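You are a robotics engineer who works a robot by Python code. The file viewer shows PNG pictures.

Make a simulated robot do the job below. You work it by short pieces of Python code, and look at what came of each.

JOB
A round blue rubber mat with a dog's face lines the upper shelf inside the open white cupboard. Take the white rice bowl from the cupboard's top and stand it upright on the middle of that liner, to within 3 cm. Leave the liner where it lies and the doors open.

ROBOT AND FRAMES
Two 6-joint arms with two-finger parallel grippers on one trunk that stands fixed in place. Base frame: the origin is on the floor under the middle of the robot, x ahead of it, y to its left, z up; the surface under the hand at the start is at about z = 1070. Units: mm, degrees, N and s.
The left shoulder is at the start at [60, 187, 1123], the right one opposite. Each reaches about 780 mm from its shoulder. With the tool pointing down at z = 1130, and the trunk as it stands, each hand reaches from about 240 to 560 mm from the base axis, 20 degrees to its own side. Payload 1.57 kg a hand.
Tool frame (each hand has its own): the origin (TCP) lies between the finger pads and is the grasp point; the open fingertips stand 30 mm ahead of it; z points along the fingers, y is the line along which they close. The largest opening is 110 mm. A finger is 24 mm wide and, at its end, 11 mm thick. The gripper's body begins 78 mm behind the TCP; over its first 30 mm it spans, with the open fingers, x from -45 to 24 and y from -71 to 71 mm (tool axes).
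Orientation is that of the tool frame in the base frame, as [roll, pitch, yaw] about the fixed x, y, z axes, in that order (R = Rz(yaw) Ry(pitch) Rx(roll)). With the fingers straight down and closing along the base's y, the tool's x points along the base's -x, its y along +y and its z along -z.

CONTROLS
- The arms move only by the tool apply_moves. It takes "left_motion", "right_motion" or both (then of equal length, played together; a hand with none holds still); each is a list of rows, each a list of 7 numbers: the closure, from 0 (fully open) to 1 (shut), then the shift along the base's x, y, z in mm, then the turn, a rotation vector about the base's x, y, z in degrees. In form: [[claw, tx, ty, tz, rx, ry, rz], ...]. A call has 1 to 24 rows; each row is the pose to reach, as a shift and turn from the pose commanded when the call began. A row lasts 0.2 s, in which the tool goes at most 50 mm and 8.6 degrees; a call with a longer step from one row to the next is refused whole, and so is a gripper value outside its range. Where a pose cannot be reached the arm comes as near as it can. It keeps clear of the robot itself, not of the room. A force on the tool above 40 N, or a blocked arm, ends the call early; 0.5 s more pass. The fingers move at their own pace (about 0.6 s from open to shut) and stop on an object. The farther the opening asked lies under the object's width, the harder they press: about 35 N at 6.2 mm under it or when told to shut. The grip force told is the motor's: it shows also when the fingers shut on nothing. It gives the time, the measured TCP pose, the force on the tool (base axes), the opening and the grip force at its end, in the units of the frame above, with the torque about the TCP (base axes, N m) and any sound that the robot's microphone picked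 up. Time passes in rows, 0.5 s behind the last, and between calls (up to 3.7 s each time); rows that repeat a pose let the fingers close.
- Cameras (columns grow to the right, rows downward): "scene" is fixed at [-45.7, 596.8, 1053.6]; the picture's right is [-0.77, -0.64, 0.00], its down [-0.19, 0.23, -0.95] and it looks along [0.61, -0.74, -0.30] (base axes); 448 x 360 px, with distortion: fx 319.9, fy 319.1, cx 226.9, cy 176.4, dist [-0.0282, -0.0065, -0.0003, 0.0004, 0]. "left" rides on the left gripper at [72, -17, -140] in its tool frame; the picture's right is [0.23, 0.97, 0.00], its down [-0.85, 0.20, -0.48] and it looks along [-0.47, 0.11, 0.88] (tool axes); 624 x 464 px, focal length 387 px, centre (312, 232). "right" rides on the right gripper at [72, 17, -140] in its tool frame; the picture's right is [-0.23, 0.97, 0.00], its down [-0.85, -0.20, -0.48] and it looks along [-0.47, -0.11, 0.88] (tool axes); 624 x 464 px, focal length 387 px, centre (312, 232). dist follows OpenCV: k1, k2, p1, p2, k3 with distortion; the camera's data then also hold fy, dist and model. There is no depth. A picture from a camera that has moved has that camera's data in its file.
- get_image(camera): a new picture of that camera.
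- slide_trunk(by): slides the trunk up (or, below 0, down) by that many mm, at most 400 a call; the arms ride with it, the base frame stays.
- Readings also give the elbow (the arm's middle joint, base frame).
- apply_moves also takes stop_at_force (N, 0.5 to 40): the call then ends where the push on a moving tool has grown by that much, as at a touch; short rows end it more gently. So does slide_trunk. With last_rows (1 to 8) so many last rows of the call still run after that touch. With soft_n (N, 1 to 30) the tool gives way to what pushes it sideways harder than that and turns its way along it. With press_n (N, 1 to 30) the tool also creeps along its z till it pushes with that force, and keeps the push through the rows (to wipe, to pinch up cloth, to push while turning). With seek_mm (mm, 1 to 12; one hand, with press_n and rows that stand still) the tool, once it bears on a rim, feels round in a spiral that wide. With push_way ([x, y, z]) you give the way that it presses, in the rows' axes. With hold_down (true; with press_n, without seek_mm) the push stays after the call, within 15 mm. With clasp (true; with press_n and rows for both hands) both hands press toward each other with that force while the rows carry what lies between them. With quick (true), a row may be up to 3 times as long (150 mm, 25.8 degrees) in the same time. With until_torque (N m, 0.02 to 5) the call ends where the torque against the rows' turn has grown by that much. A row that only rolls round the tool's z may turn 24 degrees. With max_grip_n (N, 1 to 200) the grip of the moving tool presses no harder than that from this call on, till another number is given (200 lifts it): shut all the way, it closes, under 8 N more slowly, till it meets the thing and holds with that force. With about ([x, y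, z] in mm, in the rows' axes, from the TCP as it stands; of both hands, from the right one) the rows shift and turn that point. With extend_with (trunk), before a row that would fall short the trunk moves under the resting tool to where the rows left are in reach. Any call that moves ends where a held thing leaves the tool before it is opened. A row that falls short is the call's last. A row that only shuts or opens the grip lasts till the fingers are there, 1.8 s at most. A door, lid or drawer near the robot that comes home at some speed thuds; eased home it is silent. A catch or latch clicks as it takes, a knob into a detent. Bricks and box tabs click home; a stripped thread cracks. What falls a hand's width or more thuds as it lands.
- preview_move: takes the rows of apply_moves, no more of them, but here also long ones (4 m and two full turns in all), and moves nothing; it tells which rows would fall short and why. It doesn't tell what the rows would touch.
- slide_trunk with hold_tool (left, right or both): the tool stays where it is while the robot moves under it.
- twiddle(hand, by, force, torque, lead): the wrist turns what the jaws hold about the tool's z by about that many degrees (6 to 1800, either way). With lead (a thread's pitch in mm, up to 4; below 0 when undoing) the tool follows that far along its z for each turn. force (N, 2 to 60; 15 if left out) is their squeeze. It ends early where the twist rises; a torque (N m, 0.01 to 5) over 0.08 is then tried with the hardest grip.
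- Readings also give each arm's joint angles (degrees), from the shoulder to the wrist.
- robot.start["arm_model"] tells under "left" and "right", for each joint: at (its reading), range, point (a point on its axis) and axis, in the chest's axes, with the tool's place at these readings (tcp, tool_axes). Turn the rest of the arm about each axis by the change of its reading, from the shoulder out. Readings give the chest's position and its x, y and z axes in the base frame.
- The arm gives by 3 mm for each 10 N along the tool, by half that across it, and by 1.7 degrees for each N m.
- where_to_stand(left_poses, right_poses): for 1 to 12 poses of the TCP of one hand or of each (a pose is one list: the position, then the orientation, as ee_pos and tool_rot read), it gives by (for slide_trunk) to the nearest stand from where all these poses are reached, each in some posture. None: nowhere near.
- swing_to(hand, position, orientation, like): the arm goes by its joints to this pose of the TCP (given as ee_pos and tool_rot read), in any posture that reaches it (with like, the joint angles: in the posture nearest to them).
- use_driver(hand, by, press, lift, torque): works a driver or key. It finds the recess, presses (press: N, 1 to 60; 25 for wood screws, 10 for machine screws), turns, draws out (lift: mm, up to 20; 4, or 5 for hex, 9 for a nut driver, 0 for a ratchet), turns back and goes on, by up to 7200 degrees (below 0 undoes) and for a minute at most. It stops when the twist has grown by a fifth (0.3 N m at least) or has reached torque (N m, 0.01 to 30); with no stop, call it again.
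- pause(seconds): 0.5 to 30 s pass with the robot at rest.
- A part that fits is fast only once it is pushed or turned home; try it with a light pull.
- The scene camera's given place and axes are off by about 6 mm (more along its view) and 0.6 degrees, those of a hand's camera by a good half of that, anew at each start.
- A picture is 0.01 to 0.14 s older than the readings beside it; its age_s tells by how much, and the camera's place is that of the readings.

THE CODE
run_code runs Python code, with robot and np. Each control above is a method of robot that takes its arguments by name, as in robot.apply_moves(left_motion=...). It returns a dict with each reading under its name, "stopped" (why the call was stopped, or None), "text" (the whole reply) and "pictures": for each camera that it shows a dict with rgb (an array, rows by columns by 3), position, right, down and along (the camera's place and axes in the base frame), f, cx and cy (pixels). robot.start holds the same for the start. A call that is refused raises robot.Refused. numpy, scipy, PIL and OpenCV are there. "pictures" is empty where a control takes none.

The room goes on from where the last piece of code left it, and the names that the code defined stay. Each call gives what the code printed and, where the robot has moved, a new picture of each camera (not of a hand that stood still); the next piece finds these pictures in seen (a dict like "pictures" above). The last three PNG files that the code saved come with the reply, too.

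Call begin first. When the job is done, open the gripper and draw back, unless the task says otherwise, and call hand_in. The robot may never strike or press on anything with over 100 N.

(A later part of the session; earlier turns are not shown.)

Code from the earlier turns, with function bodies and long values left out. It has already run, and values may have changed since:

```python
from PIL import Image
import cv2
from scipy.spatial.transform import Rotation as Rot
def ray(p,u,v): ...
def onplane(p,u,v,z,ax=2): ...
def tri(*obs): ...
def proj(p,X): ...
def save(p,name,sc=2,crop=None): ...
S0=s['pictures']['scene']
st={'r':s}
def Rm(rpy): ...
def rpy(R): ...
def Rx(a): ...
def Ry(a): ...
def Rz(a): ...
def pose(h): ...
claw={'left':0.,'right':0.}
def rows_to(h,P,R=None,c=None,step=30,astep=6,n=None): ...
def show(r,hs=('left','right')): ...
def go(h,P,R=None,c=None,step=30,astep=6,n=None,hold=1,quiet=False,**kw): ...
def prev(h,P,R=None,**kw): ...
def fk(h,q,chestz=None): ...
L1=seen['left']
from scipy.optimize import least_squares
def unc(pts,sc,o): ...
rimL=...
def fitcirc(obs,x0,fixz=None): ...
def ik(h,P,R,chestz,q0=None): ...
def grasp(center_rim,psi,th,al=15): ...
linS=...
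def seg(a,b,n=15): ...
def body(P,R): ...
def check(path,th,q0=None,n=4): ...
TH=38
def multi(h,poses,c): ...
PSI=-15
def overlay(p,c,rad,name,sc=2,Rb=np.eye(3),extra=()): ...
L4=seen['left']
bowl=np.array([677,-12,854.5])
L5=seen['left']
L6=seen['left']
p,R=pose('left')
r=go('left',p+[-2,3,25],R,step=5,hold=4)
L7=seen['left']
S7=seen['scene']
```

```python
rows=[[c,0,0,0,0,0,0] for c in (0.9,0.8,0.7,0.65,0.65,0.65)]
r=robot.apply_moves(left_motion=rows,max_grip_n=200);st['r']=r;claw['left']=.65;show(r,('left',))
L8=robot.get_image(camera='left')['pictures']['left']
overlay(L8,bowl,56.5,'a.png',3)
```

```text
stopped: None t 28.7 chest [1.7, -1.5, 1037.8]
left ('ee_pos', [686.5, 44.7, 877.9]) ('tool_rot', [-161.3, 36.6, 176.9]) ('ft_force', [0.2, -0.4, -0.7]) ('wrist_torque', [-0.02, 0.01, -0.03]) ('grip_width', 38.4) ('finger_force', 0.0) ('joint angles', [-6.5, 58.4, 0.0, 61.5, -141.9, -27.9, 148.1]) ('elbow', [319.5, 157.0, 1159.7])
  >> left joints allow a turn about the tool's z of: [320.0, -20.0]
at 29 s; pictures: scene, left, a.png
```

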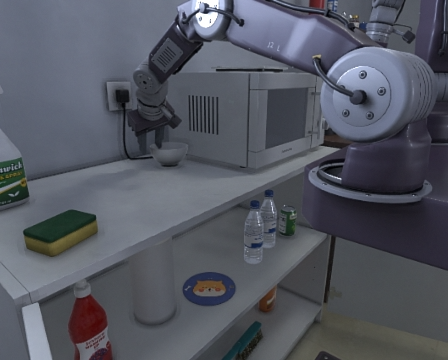

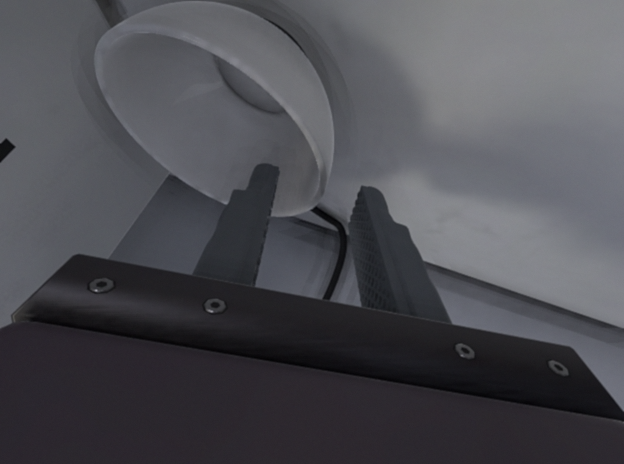

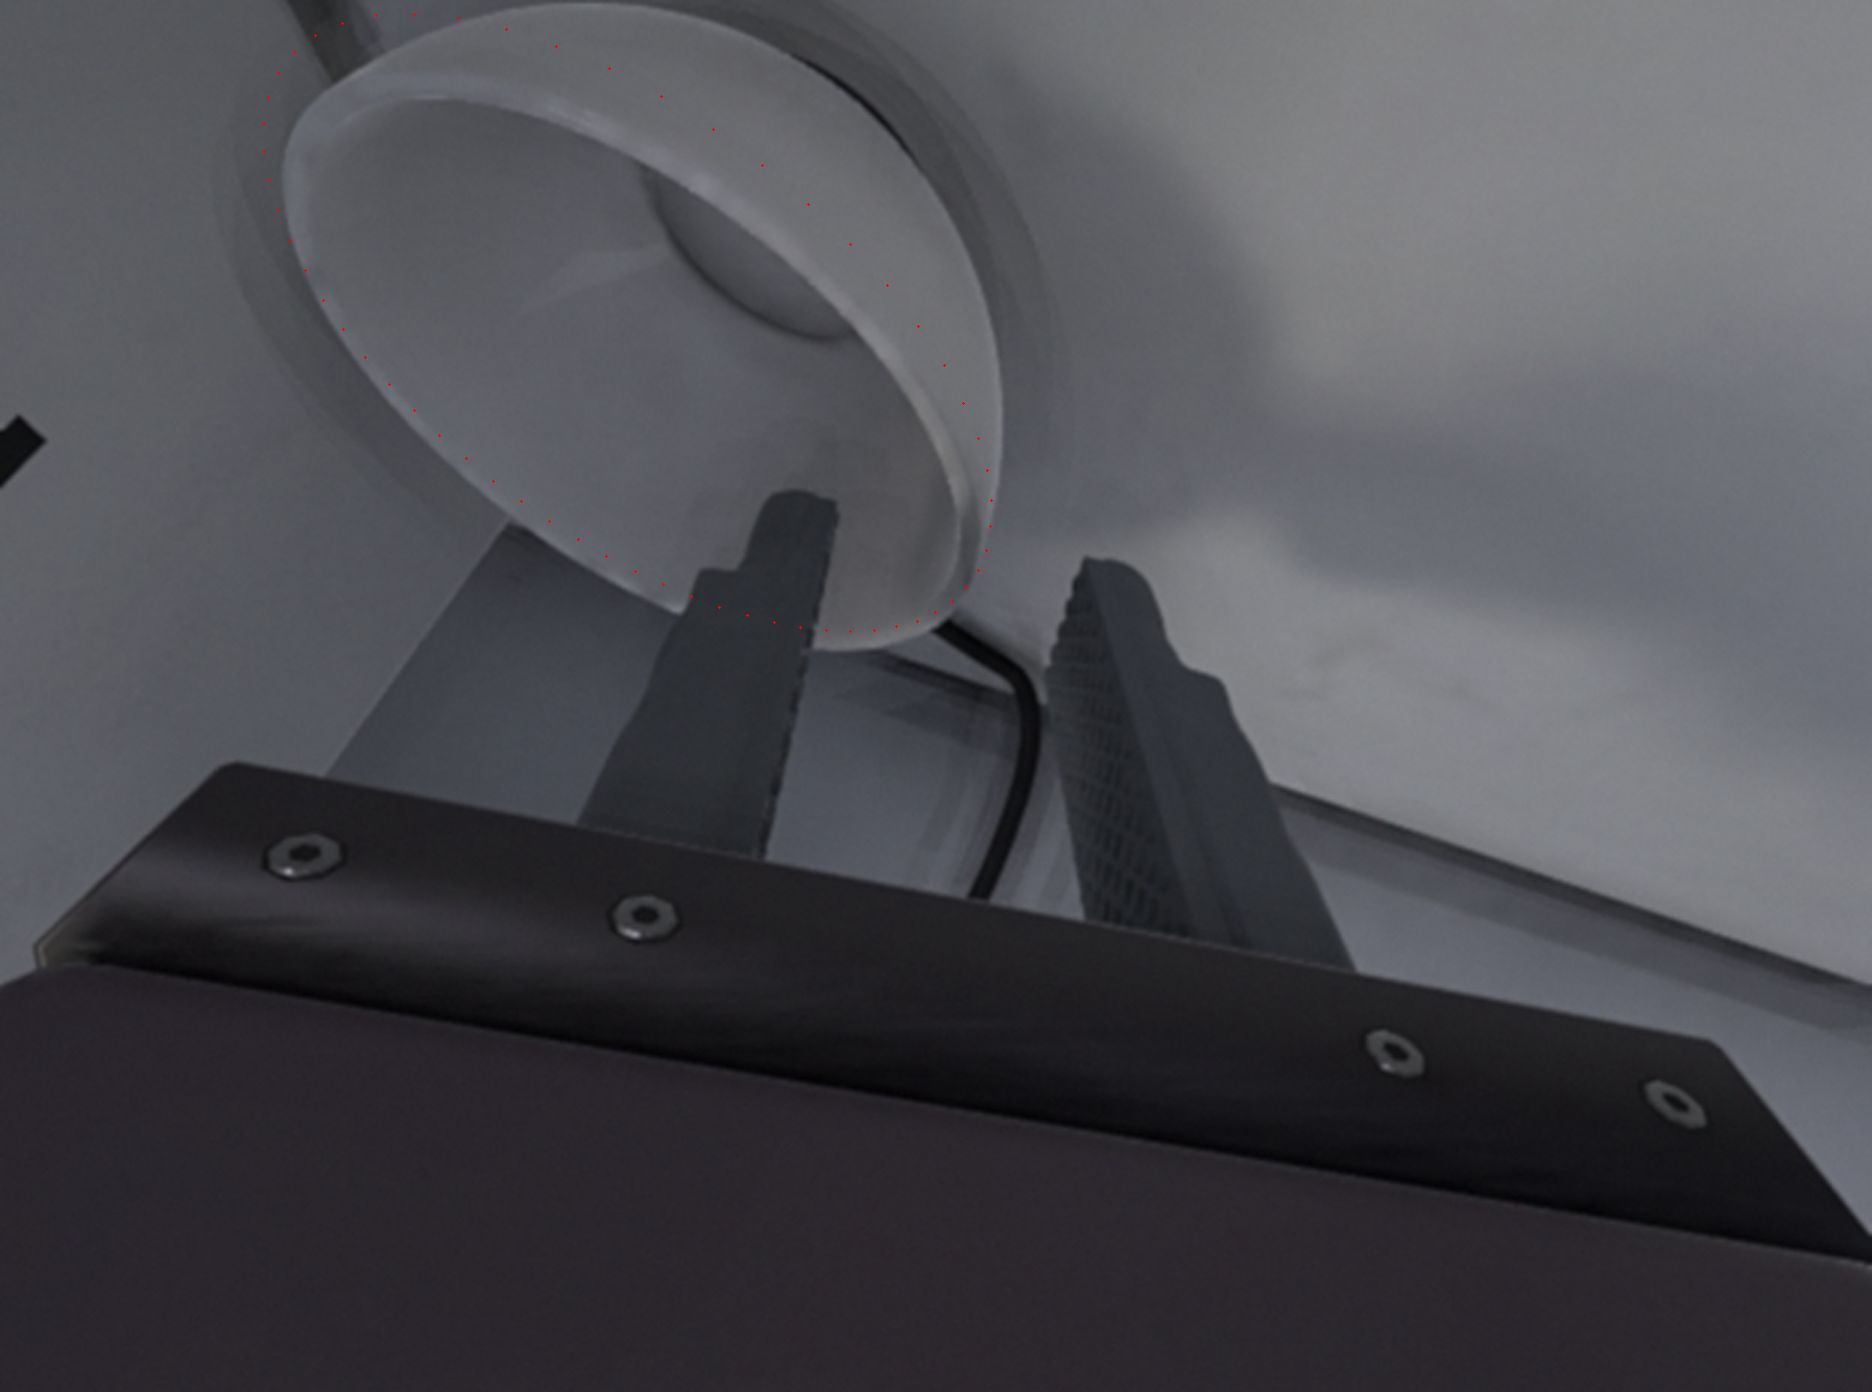

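```python
rim5=unc([(46,215),(60,285),(110,375),(200,480),(300,565),(400,632),(500,685),(700,742),(760,740),(820,712),(838,660),(815,565),(750,478),(650,385),(520,278),(380,200),(260,155),(170,143),(90,162)],3,(30,0))
rim6=unc([(100,305),(120,385),(180,470),(260,548),(350,615),(450,678),(560,730),(640,758),(835,745),(862,700),(850,630),(800,550),(710,465),(600,385),(500,322),(400,275),(300,243),(210,235),(135,255)],3,(30,0))
rim8=unc([(284,185),(298,260),(345,350),(420,440),(505,515),(600,575),(670,608),(830,651),(900,643),(955,612),(977,550),(960,465),(905,370),(820,280),(700,183),(600,122),(500,88),(410,78),(330,92),(295,128)],3,(0,0))
rim4=unc([(254,140),(265,195),(305,255),(372,320),(440,362),(540,385),(590,372),(615,325),(600,265),(550,198),(480,140),(400,97),(330,83),(280,92)],2,(0,0))
print(fitcirc([(L4,rim4),(L5,rim5),(L1,rimL)],[677,-12,855,57]))
def fit3(p,pts,x0,rad):
    t=np.linspace(0,2*np.pi,1440)
    def res(x):
        Rb=Rot.from_rotvec([x[3],x[4],0],degrees=True).as_matrix()
        uv=proj(p,x[:3]+np.c_[rad*np.cos(t),rad*np.sin(t),0*t]@Rb.T);out=[]
        for q in pts:
            i=np.linalg.norm(uv-np.array(q),axis=1).argmin()
            tg=uv[(i+1)%1439]-uv[i-1 if i else 1438];tg/=np.linalg.norm(tg)
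            e=np.array(q)-uv[i];out.append(e[0]*tg[1]-e[1]*tg[0])
        return np.array(out)
    o=least_squares(lambda d:res(np.array(x0)+d-1),np.ones(5),diff_step=1e-2);return np.array(x0)+o.x-1,np.sqrt(np.mean(o.fun**2))
for n,p,pts in [('4',L4,rim4),('5',L5,rim5),('6',L6,rim6),('8',L8,rim8)]:
    print(n,fit3(p,pts,[678,-10,855,0,0],56.5))
```

```text
(array([673. , -10.2, 857.7,  55.1]), np.float64(1.755290307863826))
4 (array([675.6, -11.8, 854.7,  -0.3,   0. ]), np.float64(0.5039592279412687))
5 (array([677.7, -14.3, 855.3,  -0.5,  -0.3]), np.float64(0.7829156549272199))
6 (array([687.5,  -9.7, 855. ,  -1.2,  -0.1]), np.float64(0.6593161760362224))
8 (array([684.6, -14.4, 854.9,   0. ,  -0.4]), np.float64(0.6212627982004427))
at 29 s; pictures: none, as the robot has not moved
```

```python
p,R=pose('left');w=st['r']['left_grip_width']
for sy in(-1,1):
    for sx in(1,-1):
        print(sy,sx,(proj(L8,p+R@np.array([12*sx,sy*w/2,30]))[0]+.5)*3)
# wall model
dep=np.array([0,8,15,22,29,35,41,47,52]);ro=np.array([56.5,55.6,53.8,51,47.3,43.5,39,33.5,28])
def gaps(P,R,c,thick=4.5):
    a=np.linspace(0,2*np.pi,720);d=np.linspace(0,50,101)
    A,D=np.meshgrid(a,d);out=[]
    for rr,f in((np.interp(D,dep,ro),np.argmax),(np.interp(D,dep,ro)-thick,np.argmin)):
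        X=np.stack([c[0]+rr*np.cos(A),c[1]+rr*np.sin(A),c[2]-D],-1).reshape(-1,3)
        T=(X-P)@R;m=(np.abs(T[:,0])<=12)&(T[:,2]<=30)&(T[:,1]>-35)
        T=T[m];out.append(T[f(T[:,1])])
        if f is np.argmin:
            for nm,mm in(('tipfar',(T[:,2]>28)&(T[:,0]<-10)),('tipnear',(T[:,2]>28)&(T[:,0]>10)),('back',T[:,2]<5)):
                if mm.any(): out.append(T[mm][T[mm][:,1].argmin()])
    return out
P6,R6=np.array([687.0,42.5,854.1]),Rm([-161.7,36.6,176.4])
print('before',gaps(P6,R6,[677.7,-14.3,855.3]));print('after',gaps(P6,R6,[687.5,-9.7,855]))
```

```text
-1 1 [825.9 495.1]
-1 -1 [798.7 634.8]
1 1 [1070.1  549.5]
1 -1 [1029.2  683. ]
before [array([ 4.4,  0.1, 14.7]), array([-11.8,  -9.4,  29.8]), array([-11.8,  -9.4,  29.8]), array([11.5, -7.2, 29.8]), array([11.6, -9.1, -7.7])]
after [array([-3.1,  6.9, 18.6]), array([11.9, -6.7, -8.3]), array([-12. ,   0.4,  29.7]), array([11.8, -1. , 29.9]), array([11.9, -6.7, -8.3])]
at 29 s; pictures: none, as the robot has not moved
```

```python
bowl=np.array([684.1,-16.3,855.2])
Pg,Rg=grasp(bowl,PSI,TH);print(Pg)
r=go('left',Pg,Rg,c=0.65,step=5,hold=2,stop_at_force=4)
L9=robot.get_image(camera='left')['pictures']['left']
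for cs in [(0.75,0.8,0.83,0.83),(0.87,0.87,0.87),(0.91,0.91,0.91),(1,1,1,1),(1,1,1,1)]:
    r=robot.apply_moves(left_motion=[[c,0,0,0,0,0,0] for c in cs]);st['r']=r
    print(cs[-1],r['t'],r['left_grip_width'],r['left_finger_force'],r['left_ee_pos'],r['left_ft_force'],r['left_wrist_torque'],r.get('left_mean force'))
claw['left']=1.
save(L9,'a.png',2,(30,0,420,300))
```

```text
[694.4  38.5 854.6]
stopped: None t 30.5 chest [1.7, -1.5, 1037.8]
left ('ee_pos', [694.6, 40.1, 856.1]) ('tool_rot', [-161.2, 36.5, 176.3]) ('ft_force', [1.0, 0.3, -1.0]) ('wrist_torque', [0.0, 0.02, 0.01]) ('grip_width', 38.4) ('finger_force', 0.1) ('joint angles', [-6.9, 63.3, 0.0, 56.4, -142.2, -28.2, 148.4]) ('elbow', [326.5, 155.6, 1134.7])
  >> left joints allow a turn about the tool's z of: [320.0, -20.0]
0.83 31.8 18.3 0.3 [694.6, 39.8, 856.2] [-0.6, -0.9, 1.0] [-0.02, -0.02, 0.0] [-0.25, -0.19, 0.02]
0.87 32.8 14.6 0.4 [694.8, 40.3, 856.0] [-1.2, -0.4, 0.7] [0.01, -0.02, 0.02] [-0.11, -0.49, 0.28]
0.91 34.5 13.2 20.5 [694.9, 40.0, 855.9] [0.1, 0.1, -0.1] [0.12, -0.03, 0.02] [-0.02, -0.14, 0.14]
1 35.4 12.9 34.6 [692.9, 38.7, 856.1] [-0.7, -0.3, 0.6] [0.11, -0.01, 0.03] [-0.19, 0.04, -0.03]
1 36.3 12.9 34.9 [693.0, 38.7, 856.1] [0.5, 0.2, 0.1] [0.09, 0.01, -0.04] [-0.14, 0.27, 0.03]
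at 36 s; pictures: scene, left, a.png
```

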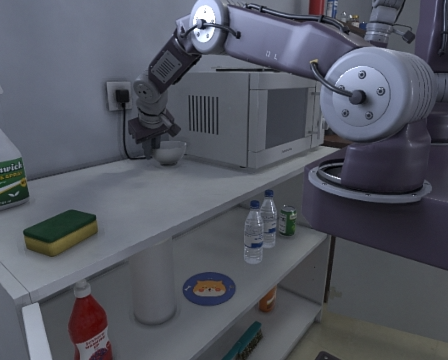

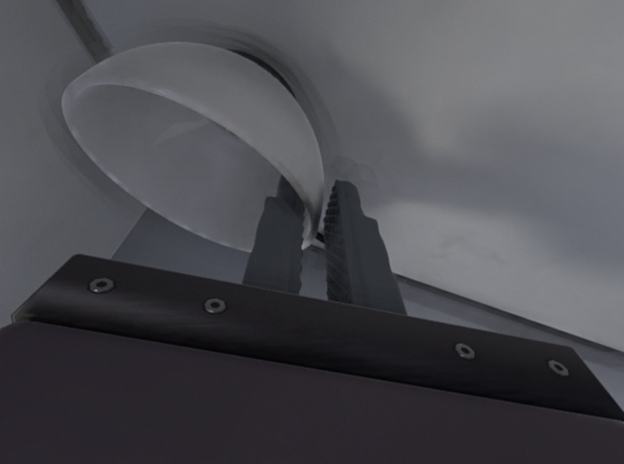

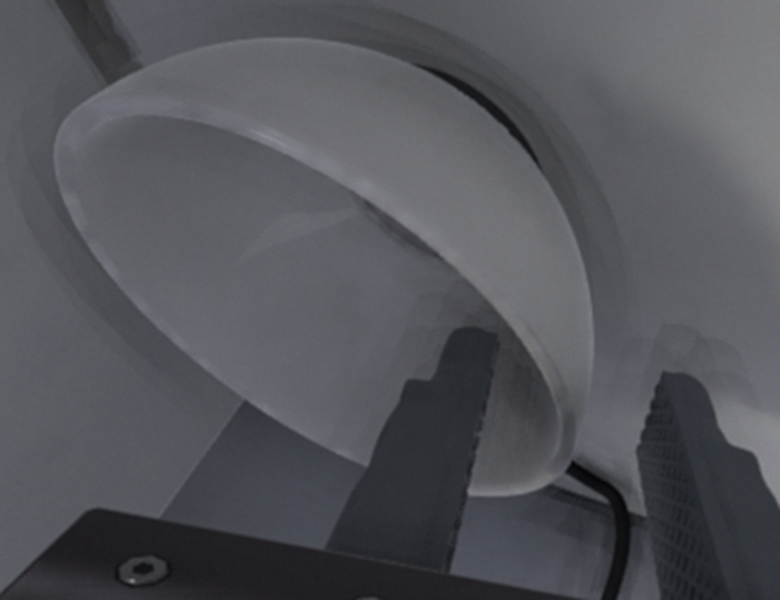

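```python
L10=seen['left']
for dz in (3,3,4):
    rows=[[1,0,0,dz/2,0,0,0]]+[[1,0,0,dz,0,0,0]]*5
    r=robot.apply_moves(left_motion=rows);st['r']=r
    print(r['t'],r['left_grip_width'],r['left_finger_force'],r['left_ee_pos'],r['left_wrist_torque'],r.get('left_mean force'))
    if r['left_grip_width']<11.5:break
```

```text
37.6 12.9 34.6 [693.5, 39.9, 859.3] [0.11, 0.0, 0.01] [-0.07, 0.04, -1.6]
38.9 12.9 35.2 [692.7, 40.6, 862.6] [0.12, -0.02, 0.0] [-0.18, -0.01, -2.15]
40.2 12.9 34.7 [693.9, 40.4, 866.4] [0.09, -0.01, 0.03] [-0.09, -0.19, -2.01]
at 40 s; pictures: scene, left
```

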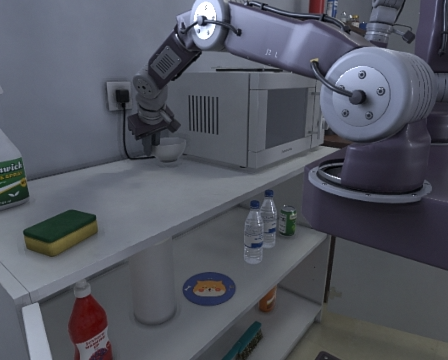

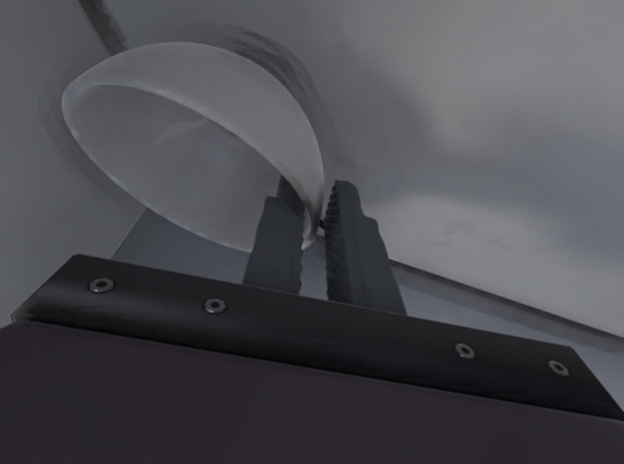

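```python
L11=seen['left']
r=robot.pause(seconds=5);st['r']=r;print(r['left_grip_width'],r['left_finger_force'],r['left_ft_force'],r.get('left_mean force'))
L12=robot.get_image(camera='left')['pictures']['left']
save(L12,'a.png',3,(30,0,420,300))
d=np.abs(L12['rgb'].astype(int)-L10['rgb'].astype(int)).sum(2)
Image.fromarray(np.clip(d*4,0,255).astype(np.uint8)).save('b.png')
```

```text
12.9 34.9 [0.0, 0.5, -2.2] [0.03, 0.04, -1.88]
at 45 s; pictures: scene, a.png, b.png
```

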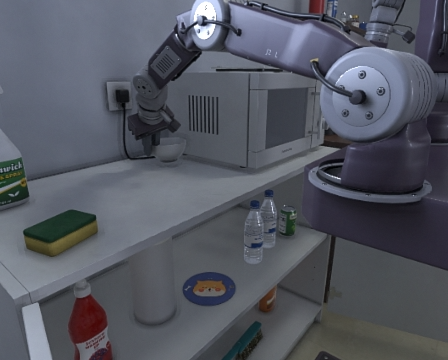

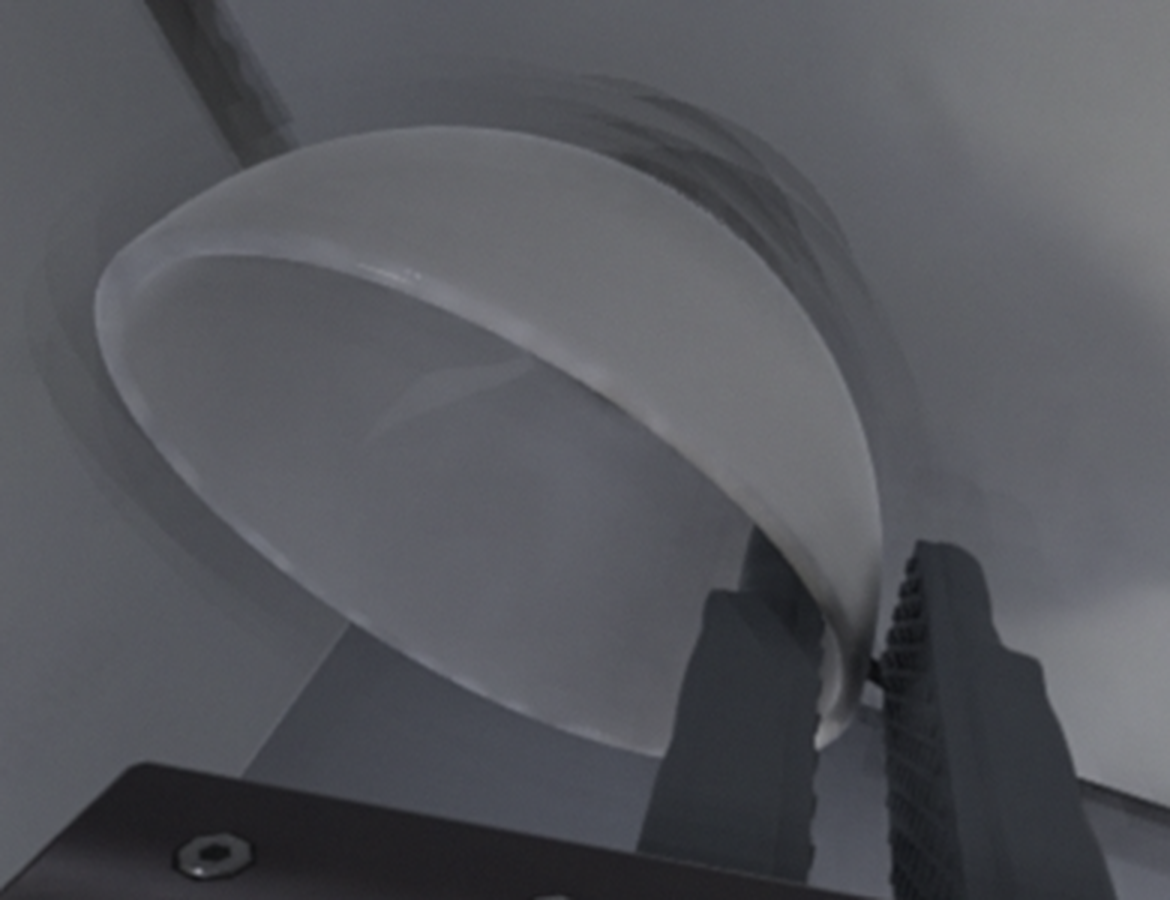

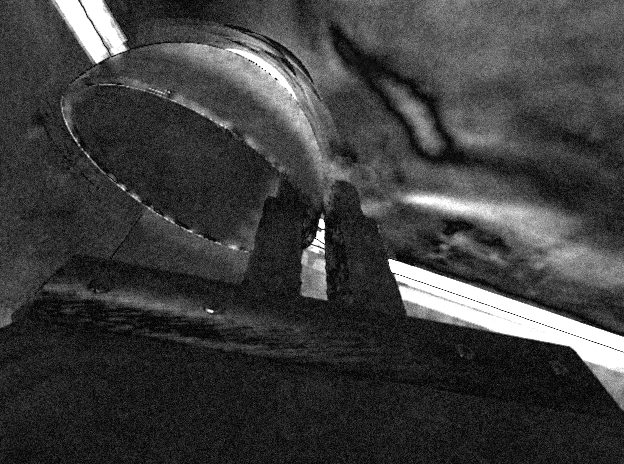

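```python
rim12=unc([(95,305),(115,385),(175,470),(255,548),(350,622),(450,681),(560,732),(650,756),(830,742),(857,700),(846,630),(797,552),(708,467),(600,386),(500,324),(400,276),(300,244),(210,236),(132,256)],3,(30,0))
x,e=fit3(L12,rim12,[694,-14,865,0,0],56.5);print(x,e)
p,R=pose('left')
Rb=Rot.from_rotvec([x[3],x[4],0],degrees=True).as_matrix()
cT=R.T@(x[:3]-p)-np.array([0,2,0]);nT=R.T@Rb[:,2]
print('bowl in tool',cT,nT*100, 'rim above top at pick', 855-797)
Rlev=Rz(15)@Rb.T@R   # tool orientation for a level bowl at psi=0
def carry(c,psi):
    R=Rz(psi)@Rlev;return np.array(c,float)-R@cT,R
def bowlpos():
    p,R=pose('left');return p+R@cT,R@nT
r=go('left',*carry((690,-5,915),-15),step=10,hold=0,quiet=True)
r=go('left',*carry((560,15,915),-24),step=15,hold=3);print(bowlpos())
```

```text
[692.9 -14.5 867.4  -1.8   0.1] 0.6434397115987581
bowl in tool [ -2.8 -53.8  18.2] [-59.3 -22.5 -77.3] rim above top at pick 58
stopped: None t 49.4 chest [1.6, -1.4, 1037.8]
left ('ee_pos', [570.0, 70.8, 915.5]) ('tool_rot', [-163.4, 36.2, 166.1]) ('ft_force', [-0.2, -0.1, -2.3]) ('wrist_torque', [0.12, -0.03, -0.01]) ('grip_width', 12.9) ('finger_force', 35.2) ('joint angles', [-2.2, 34.5, 0.0, 100.0, -116.9, -26.5, 109.3]) ('elbow', [248.8, 179.4, 1254.7])
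  >> left joints allow a turn about the tool's z of: [280.0, -60.0]
(array([559.7,  14.9, 915.5]), array([0., 0., 1.]))
at 49 s; pictures: scene, left
```

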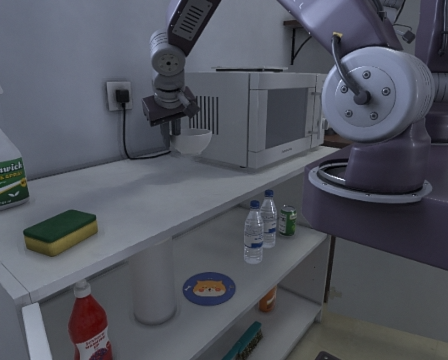

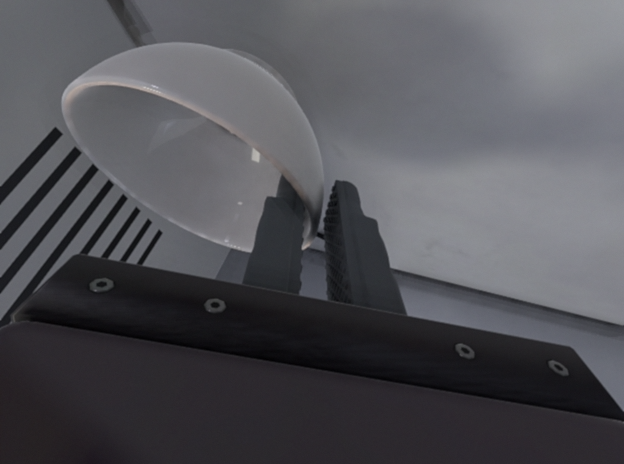

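```python
def check2(path,cz,q,n=2):
    for a,b in zip(path[:-1],path[1:]):
        for t in np.linspace(0,1,n+1)[1:]:
            w=np.array(a,float)*(1-t)+np.array(b,float)*t
            P,R=carry(w[:3],w[3]);q,e,pts=ik('left',P,R,cz,q)
            L=np.vstack([seg(pts[i],pts[i+1]) for i in(1,2,3,4,5)])
            dtop=np.hypot(np.maximum(357-L[:,0],0),np.maximum(np.abs(L[:,2]-788)-10,0)).min()
            B=body(P,R);dro=(np.hypot(B[:,0]-556,B[:,1]-171)-57).min()
            print(w,'q',q,'e%.0f'%e,'top %.0f roll %.0f'%(dtop,dro),'wr',pts[5],'Bx %.0f Bz %.0f'%(B[:,0].max(),B[:,2].min()))
path=[(560,15,915,-24),(425,10,915,-35),(340,-65,915,-39),(300,-125,915,-37),(268,-185,915,-33)]
check2(path,1038,st['r']['left_joint angles'])
r=robot.preview_move(left_motion=multi('left',[carry(w[:3],w[3]) for w in path[1:]],1));print(r['text'])
print('microwave corner',tri((S0,765/3,505/3),(L1,108,0))[0], onplane(S0,770/3,505/3,805))
```

```text
[492.5  12.5 915.  -29.5] q [  -1.4   26.8    0.   114.7 -106.3  -27.6   91.8] e0 top 251 roll -36 wr [ 401.   177.7 1103.2] Bx 544 Bz 944
[425.  10. 915. -35.] q [ -0.5  19.5   0.  128.  -99.3 -29.9  77.9] e0 top 251 roll 14 wr [ 349.8  183.2 1103.2] Bx 490 Bz 944
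[382.5 -27.5 915.  -37. ] q [ -8.4  14.7   0.  136.2 -88.1 -26.7  71. ] e0 top 252 roll 66 wr [ 313.4  148.2 1103.2] Bx 452 Bz 944
[340. -65. 915. -39.] q [-18.5  10.9   0.  142.5 -74.5 -23.3  63.8] e0 top 257 roll 120 wr [ 277.   113.  1103.2] Bx 414 Bz 944
[320. -95. 915. -38.] q [-28.2   9.6   0.  144.5 -58.3 -19.3  56.8] e0 top 263 roll 154 wr [ 254.    81.9 1103.2] Bx 392 Bz 944
[ 300. -125.  915.  -37.] q [-38.3   9.3   0.  145.  -37.6 -15.8  45.6] e0 top 270 roll 190 wr [ 230.9   50.8 1103.2] Bx 369 Bz 944
[ 284. -155.  915.  -35.] q [-48.4  10.2   0.  143.6  -8.8 -13.2  27. ] e0 top 279 roll 224 wr [ 208.8   18.3 1103.2] Bx 349 Bz 944
[ 268. -185.  915.  -33.] q [-57.6  12.    0.  140.7  23.9 -12.7   3.8] e0 top 288 roll 258 wr [ 186.8  -14.4 1103.2] Bx 328 Bz 944
every row is in reach
microwave corner [ 480.3 -126.7  791.6] [ 436.1 -120.4  805. ]
at 49 s; pictures: scene
```

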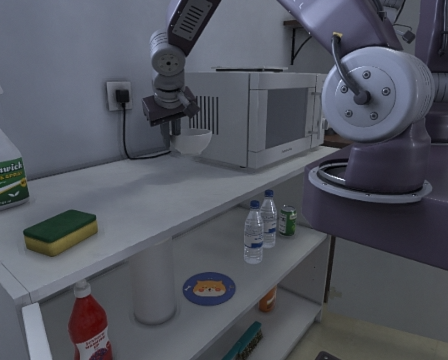

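```python
def goc(w,step=12,hold=0,quiet=True,**kw):
    r=go('left',*carry(w[:3],w[3]),step=step,astep=2.5,hold=hold,quiet=quiet,**kw)
    print(r['stopped'],bowlpos()[0],r['left_grip_width'],r['left_ft_force'],r['left_joint angles'])
    assert r['stopped'] is None and r['left_grip_width']>11.5
    return r
goc((425,10,912,-35),15);goc((340,-65,910,-39));goc((300,-125,908,-37));r=goc((268,-180,905,-32),hold=3,quiet=False)
```

```text
None [423.7  10.4 911.3] 12.9 [-0.3, 0.2, -2.4] [-0.6, 19.5, 0.0, 128.7, -97.4, -29.8, 75.7]
None [341.4 -65.4 908.3] 12.9 [1.0, -0.5, -2.1] [-18.6, 12.2, 0.0, 142.6, -71.0, -23.7, 60.4]
None [ 298.6 -126.   908.1] 12.9 [-0.1, 0.2, -2.2] [-38.1, 10.8, 0.0, 145.1, -36.1, -17.3, 43.5]
stopped: None t 59.2 chest [0.1, -1.5, 1037.7]
left ('ee_pos', [287.5, -126.8, 905.9]) ('tool_rot', [-164.1, 36.6, 157.9]) ('ft_force', [0.3, -0.4, -1.9]) ('wrist_torque', [0.07, 0.0, 0.0]) ('grip_width', 12.9) ('finger_force', 34.9) ('joint angles', [-58.1, 13.4, 0.0, 142.2, 24.3, -16.1, 4.9]) ('elbow', [111.6, 102.1, 1310.5])
  >> left joints allow a turn about the tool's z of: [180.0, -170.0]
None [ 269.8 -180.8  905.4] 12.9 [0.3, -0.4, -1.9] [-58.1, 13.4, 0.0, 142.2, 24.3, -16.1, 4.9]
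at 59 s; pictures: scene, left
```

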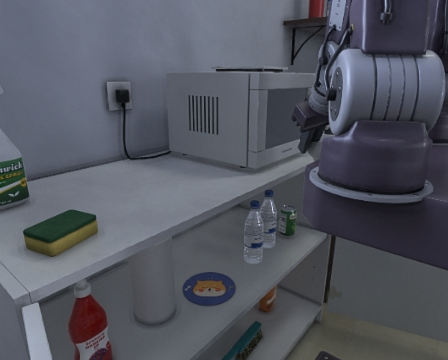

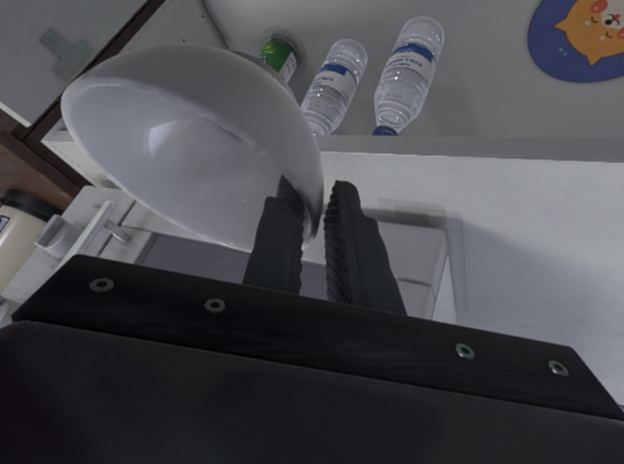

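```python
L13=seen['left']
E=[onplane(L13,u,v,797) for u,v in [(340,152),(450,157),(600,162)]];print(E)
assert min(e[0] for e in E)>347
r=robot.slide_trunk(by=-200,stop_at_force=5);st['r']=r;show(r);print(bowlpos())
```

```text
[array([ 363.7, -175. ,  797. ]), array([364.4, -97.1, 797. ]), array([363.6, -18. , 797. ])]
stopped: None t 72.2 chest [0.1, -0.8, 838.3]
left ('ee_pos', [285.6, -125.8, 705.8]) ('tool_rot', [-164.0, 36.7, 158.0]) ('ft_force', [0.0, -0.3, -0.9]) ('wrist_torque', [0.1, -0.06, 0.0]) ('grip_width', 12.9) ('finger_force', 35.0) ('joint angles', [-58.2, 13.7, 0.0, 142.3, 24.0, -16.4, 5.3]) ('elbow', [115.7, 102.5, 1108.3])
right ('ee_pos', [248.3, -371.7, 824.9]) ('tool_rot', [-179.9, 9.9, -155.1]) ('ft_force', [0.1, -0.4, 0.0]) ('wrist_torque', [0.03, 0.0, -0.02]) ('grip_width', 109.7) ('finger_force', 0.0) ('joint angles', [53.2, -5.7, 0.0, 117.4, 10.5, 66.6, -82.0]) ('elbow', [65.4, -189.1, 1126.9])
(array([ 267.9, -179.8,  705.3]), array([-0., -0.,  1.]))
at 72 s; pictures: scene, right, left
```

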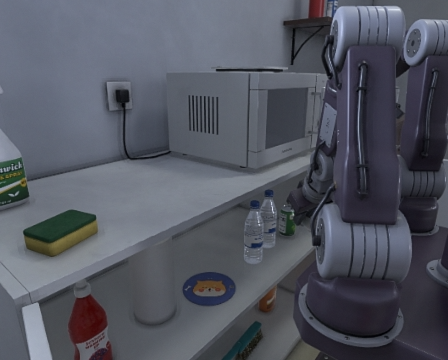

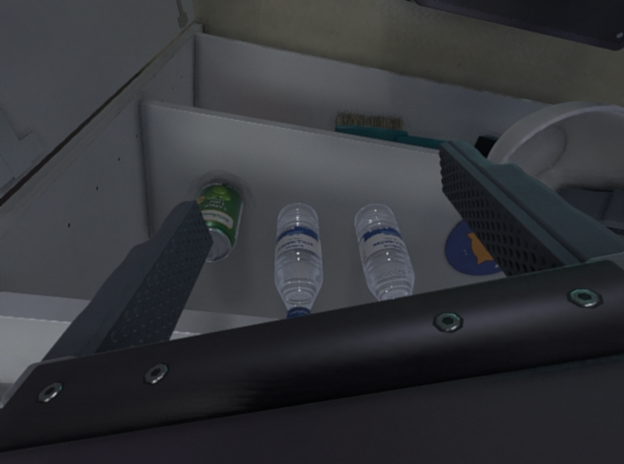

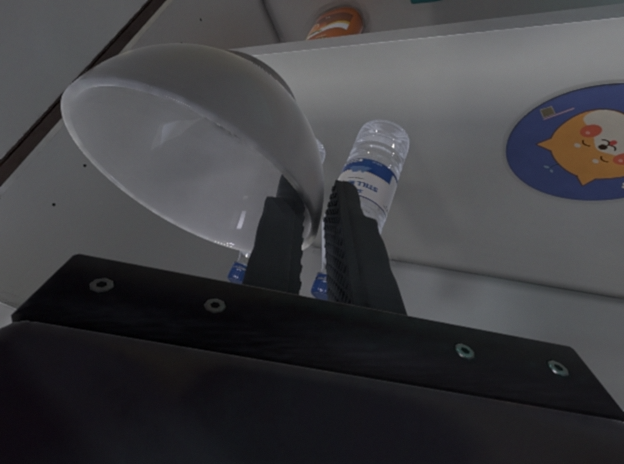

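```python
L14=seen['left'];R14=seen['right']
r=robot.slide_trunk(by=-150,stop_at_force=5);st['r']=r;show(r);print(bowlpos())
```

```text
stopped: None t 82.0 chest [-0.1, -0.1, 688.5]
left ('ee_pos', [286.8, -124.7, 555.9]) ('tool_rot', [-164.0, 36.6, 157.9]) ('ft_force', [0.9, 0.0, -1.9]) ('wrist_torque', [0.13, -0.04, 0.01]) ('grip_width', 12.9) ('finger_force', 34.6) ('joint angles', [-58.2, 13.4, 0.0, 142.2, 24.5, -16.1, 4.8]) ('elbow', [111.2, 107.3, 958.5])
right ('ee_pos', [248.3, -371.3, 676.0]) ('tool_rot', [-179.9, 9.9, -155.1]) ('ft_force', [-0.1, -0.3, -0.1]) ('wrist_torque', [0.02, -0.01, 0.03]) ('grip_width', 109.7) ('finger_force', 0.0) ('joint angles', [53.0, -5.8, 0.0, 117.2, 10.5, 66.8, -81.7]) ('elbow', [59.8, -190.3, 978.7])
(array([ 269. , -178.7,  555.4]), array([-0., -0.,  1.]))
at 82 s; pictures: scene, right, left
```

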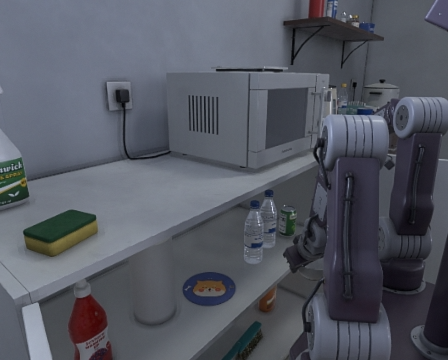

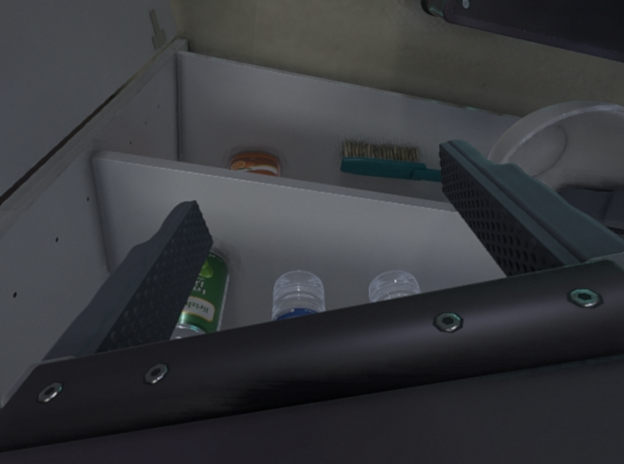

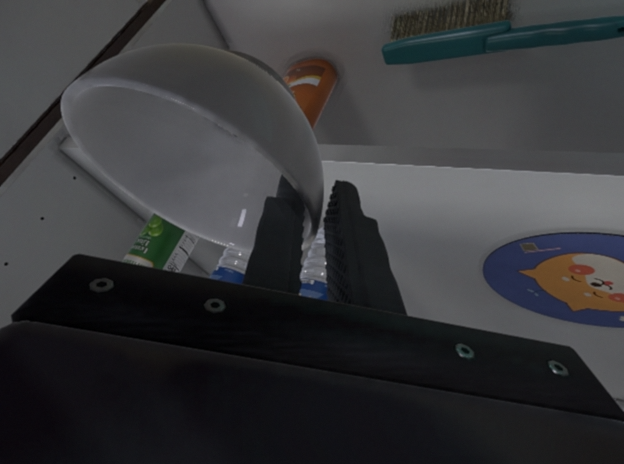

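```python
L15=seen['left'];R15=seen['right']
def blue_outline(p,roi):
    a=cv2.GaussianBlur(p['rgb'].astype(np.float32),(0,0),0.8)
    m=((a[...,2]-a[...,0])/(a.sum(2)+1)>0.13).astype(np.uint8)
    mm=np.zeros_like(m);mm[roi[1]:roi[3],roi[0]:roi[2]]=1;m*=mm
    cs,_=cv2.findContours(m,cv2.RETR_EXTERNAL,cv2.CHAIN_APPROX_NONE)
    c=max(cs,key=len);hull=cv2.convexHull(c)[:,0]
    H,W=m.shape
    return [tuple(q) for q in hull.astype(float) if 3<q[0]<W-4 and 3<q[1]<H-4]
obs=[(L13,blue_outline(L13,(490,0,624,120))),(L14,blue_outline(L14,(480,60,624,220))),(L15,blue_outline(L15,(450,100,624,400)))]
print([len(o[1]) for o in obs])
xl,e=fitcirc(obs,[505,9,450,80]);print(xl,e)
print(fitcirc(obs[:2],[505,9,450,80]))
print(fitcirc(obs+[(S0,linS)],[505,9,450,80]))
overlay(L15,xl[:3],xl[3],'a.png');overlay(L14,xl[:3],xl[3],'b.png')
```

```text
[20, 34, 33]
[511.5   4.2 449.1  78.8] 0.2757071506438047
(array([513.8,   4.3, 446.6,  78.9]), np.float64(0.153487401067688))
(array([511.6,   4.5, 449. ,  79. ]), np.float64(0.36958481556890627))
at 82 s; pictures: a.png, b.png
```

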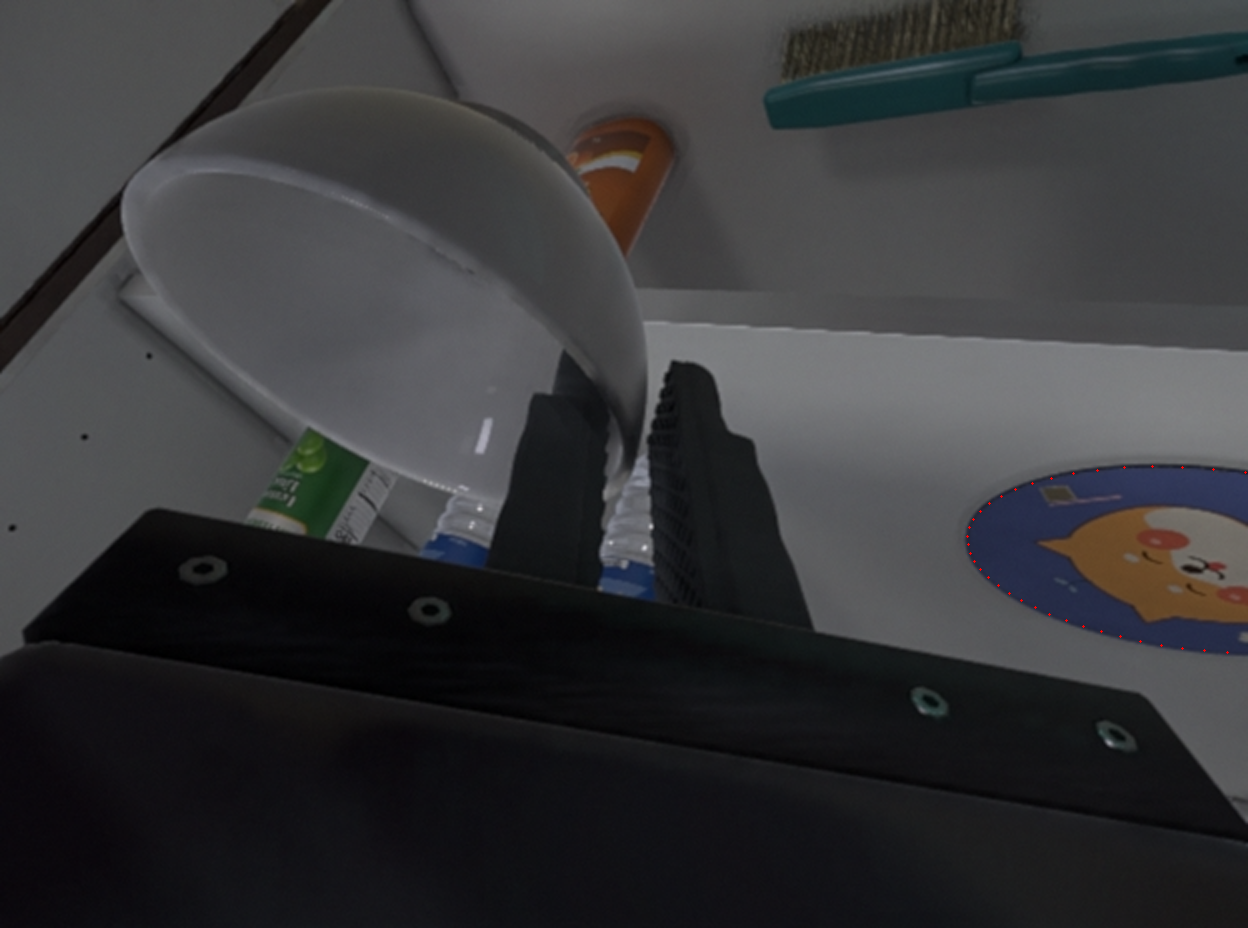

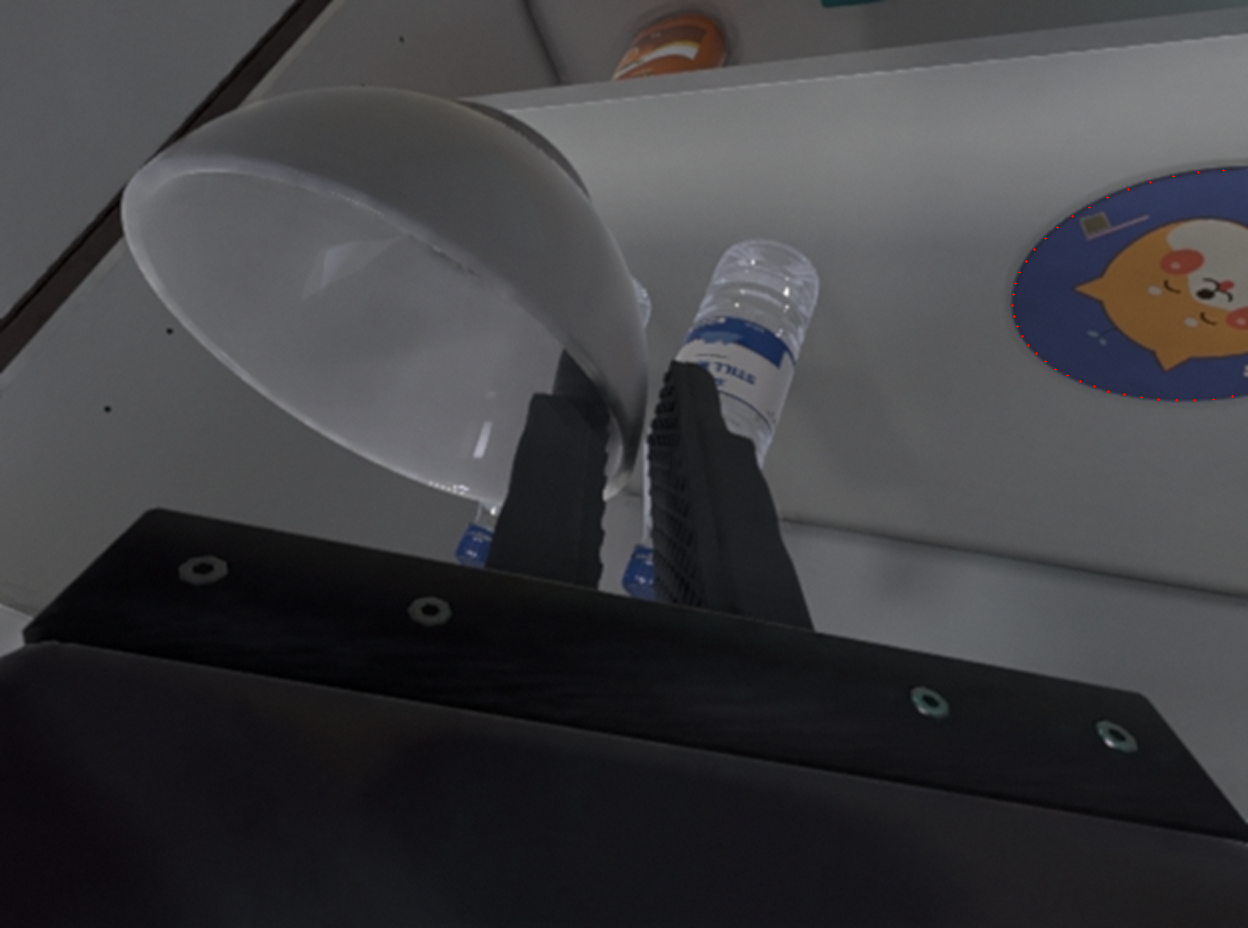

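```python
for cz in (688,660):
  for ps in (10,22):
    print(cz,ps)
    path=[(268,-180,555+cz-688,-32),(335,-115,532,-18),(410,-55,527,ps*.0),(509,2,522,ps),(509,2,507,ps)]
    check2(path,cz,st['r']['left_joint angles'],2)
```

```text
688 10
[ 301.5 -147.5  543.5  -25. ] q [-51.8  15.1   0.  144.6  19.8 -19.6  10.2] e0 top 160 roll 219 wr [197.4  10.1 731.7] Bx 342 Bz 573
[ 335. -115.  532.  -18.] q [-45.8  17.4   0.  146.   18.4 -23.1  12.7] e0 top 152 roll 184 wr [212.4  28.7 720.2] Bx 357 Bz 561
[372.5 -85.  529.5  -9. ] q [-41.2  18.6   0.  144.7  25.4 -23.6   9.7] e0 top 138 roll 156 wr [228.9  37.8 717.7] Bx 371 Bz 559
[410. -55. 527.   0.] q [-36.9  20.4   0.  142.   33.7 -23.5   5.6] e0 top 120 roll 131 wr [249.   43.8 715.2] Bx 385 Bz 556
[459.5 -26.5 524.5   5. ] q [-29.1  23.9   0.  135.5  33.2 -20.5   3.2] e0 top 84 roll 87 wr [290.5  57.9 712.7] Bx 434 Bz 554
[509.   2. 522.  10.] q [-22.8  28.1   0.  127.4  37.6 -17.   -2.7] e0 top 48 roll 44 wr [333.3  71.4 710.2] Bx 484 Bz 551
[509.    2.  514.5  10. ] q [-22.8  29.5   0.  127.5  34.8 -18.2   0.2] e0 top 50 roll 44 wr [333.3  71.4 702.7] Bx 484 Bz 544
[509.   2. 507.  10.] q [-22.8  30.9   0.  127.6  32.4 -19.5   2.8] e0 top 51 roll 44 wr [333.3  71.4 695.2] Bx 484 Bz 536
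688 22
[ 301.5 -147.5  543.5  -25. ] q [-51.8  15.1   0.  144.6  19.8 -19.6  10.2] e0 top 160 roll 219 wr [197.4  10.1 731.7] Bx 342 Bz 573
[ 335. -115.  532.  -18.] q [-45.8  17.4   0.  146.   18.4 -23.1  12.7] e0 top 152 roll 184 wr [212.4  28.7 720.2] Bx 357 Bz 561
[372.5 -85.  529.5  -9. ] q [-41.2  18.6   0.  144.7  25.4 -23.6   9.7] e0 top 138 roll 156 wr [228.9  37.8 717.7] Bx 371 Bz 559
[410. -55. 527.   0.] q [-36.9  20.4   0.  142.   33.7 -23.5   5.6] e0 top 120 roll 131 wr [249.   43.8 715.2] Bx 385 Bz 556
[459.5 -26.5 524.5  11. ] q [-33.3  24.2   0.  134.9  50.2 -22.6  -4.8] e0 top 91 roll 103 wr [282.6  39.8 712.7] Bx 435 Bz 554
[509.   2. 522.  22.] q [-30.2  29.    0.  125.5  70.7 -23.1 -19.2] e0 top 58 roll 75 wr [322.7  33.3 710.2] Bx 485 Bz 551
[509.    2.  514.5  22. ] q [-30.2  30.3   0.  125.6  67.5 -23.6 -15.7] e0 top 59 roll 75 wr [322.7  33.3 702.7] Bx 485 Bz 544
[509.   2. 507.  22.] q [-30.2  31.7   0.  125.7  64.5 -24.2 -12.5] e0 top 61 roll 75 wr [322.7  33.3 695.2] Bx 485 Bz 536
660 10
[ 301.5 -147.5  529.5  -25. ] q [-51.8  11.9   0.  143.9  24.3 -16.    5.5] e0 top 168 roll 219 wr [197.4  10.1 717.7] Bx 342 Bz 559
[ 335. -115.  532.  -18.] q [-45.8  10.8   0.  144.6  26.9 -15.9   3.7] e0 top 152 roll 184 wr [212.4  28.7 720.2] Bx 357 Bz 561
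[372.5 -85.  529.5  -9. ] q [-41.2  12.2   0.  143.5  35.9 -17.   -1.6] e0 top 139 roll 156 wr [228.9  37.8 717.7] Bx 371 Bz 559
[410. -55. 527.   0.] q [-36.9  14.3   0.  140.9  46.  -17.9  -7.6] e0 top 123 roll 131 wr [249.   43.8 715.2] Bx 385 Bz 556
[459.5 -26.5 524.5   5. ] q [-29.1  18.4   0.  134.5  46.  -15.5 -10.3] e0 top 87 roll 87 wr [290.5  57.9 712.7] Bx 434 Bz 554
[509.   2. 522.  10.] q [-22.8  23.2   0.  126.6  53.1 -12.9 -18.7] e0 top 53 roll 44 wr [333.3  71.4 710.2] Bx 484 Bz 551
[509.    2.  514.5  10. ] q [-22.8  24.4   0.  126.9  48.  -13.9 -13.5] e0 top 55 roll 44 wr [333.3  71.4 702.7] Bx 484 Bz 544
[509.   2. 507.  10.] q [-22.8  25.8   0.  127.1  43.6 -15.   -9. ] e0 top 57 roll 44 wr [333.3  71.4 695.2] Bx 484 Bz 536
660 22
[ 301.5 -147.5  529.5  -25. ] q [-51.8  11.9   0.  143.9  24.3 -16.    5.5] e0 top 168 roll 219 wr [197.4  10.1 717.7] Bx 342 Bz 559
[ 335. -115.  532.  -18.] q [-45.8  10.8   0.  144.6  26.9 -15.9   3.7] e0 top 152 roll 184 wr [212.4  28.7 720.2] Bx 357 Bz 561
[372.5 -85.  529.5  -9. ] q [-41.2  12.2   0.  143.5  35.9 -17.   -1.6] e0 top 139 roll 156 wr [228.9  37.8 717.7] Bx 371 Bz 559
[410. -55. 527.   0.] q [-36.9  14.3   0.  140.9  46.  -17.9  -7.6] e0 top 123 roll 131 wr [249.   43.8 715.2] Bx 385 Bz 556
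[459.5 -26.5 524.5  11. ] q [-33.3  18.8   0.  133.9  64.5 -19.1 -20.1] e0 top 94 roll 103 wr [282.6  39.8 712.7] Bx 435 Bz 554
[509.   2. 522.  22.] q [-30.2  24.2   0.  124.6  84.1 -21.8 -33.7] e0 top 62 roll 75 wr [322.7  33.3 710.2] Bx 485 Bz 551
[509.    2.  514.5  22. ] q [-30.2  25.4   0.  124.9  80.3 -22.  -29.6] e0 top 64 roll 75 wr [322.7  33.3 702.7] Bx 485 Bz 544
[509.   2. 507.  22.] q [-30.2  26.7   0.  125.2  76.6 -22.3 -25.6] e0 top 66 roll 75 wr [322.7  33.3 695.2] Bx 485 Bz 536
at 82 s; pictures: none, as the robot has not moved
```

```python
r=robot.slide_trunk(by=-28,stop_at_force=5);st['r']=r;print(r['stopped'],r['chest position'],bowlpos()[0])
path=[(335,-115,530,-18),(410,-55,528,2),(460,-25,526,13),(509,2,522,24)]
r=robot.preview_move(left_motion=multi('left',[carry(w[:3],w[3]) for w in path],1));print(r['text'])
assert 'every row' in r['text']
goc(path[0]);goc(path[1]);r=goc(path[2],hold=2,quiet=False)
```

```text
None [-0.0, -0.6, 662.0] [ 268.1 -179.9  527.8]
every row is in reach
None [ 336.9 -116.5  529.7] 12.9 [1.1, 0.4, -1.6] [-45.7, 11.3, 0.0, 145.0, 25.3, -16.7, 5.1]
None [408.7 -52.5 526.9] 12.8 [0.2, 0.5, -2.1] [-38.6, 13.9, 0.0, 141.9, 50.8, -19.8, -9.3]
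stopped: None t 90.4 chest [0.3, -0.4, 662.0]
left ('ee_pos', [434.4, 24.6, 527.6]) ('tool_rot', [-163.6, 36.4, -157.1]) ('ft_force', [0.8, -0.7, -2.3]) ('wrist_torque', [0.07, 0.04, -0.05]) ('grip_width', 12.8) ('finger_force', 34.8) ('joint angles', [-34.6, 18.4, 0.0, 133.9, 69.5, -20.5, -22.2]) ('elbow', [160.5, 116.9, 921.4])
  >> left joints allow a turn about the tool's z of: [150.0, -190.0]
None [459.8 -26.3 527.4] 12.8 [0.8, -0.7, -2.3] [-34.6, 18.4, 0.0, 133.9, 69.5, -20.5, -22.2]
at 90 s; pictures: scene, right, left
```

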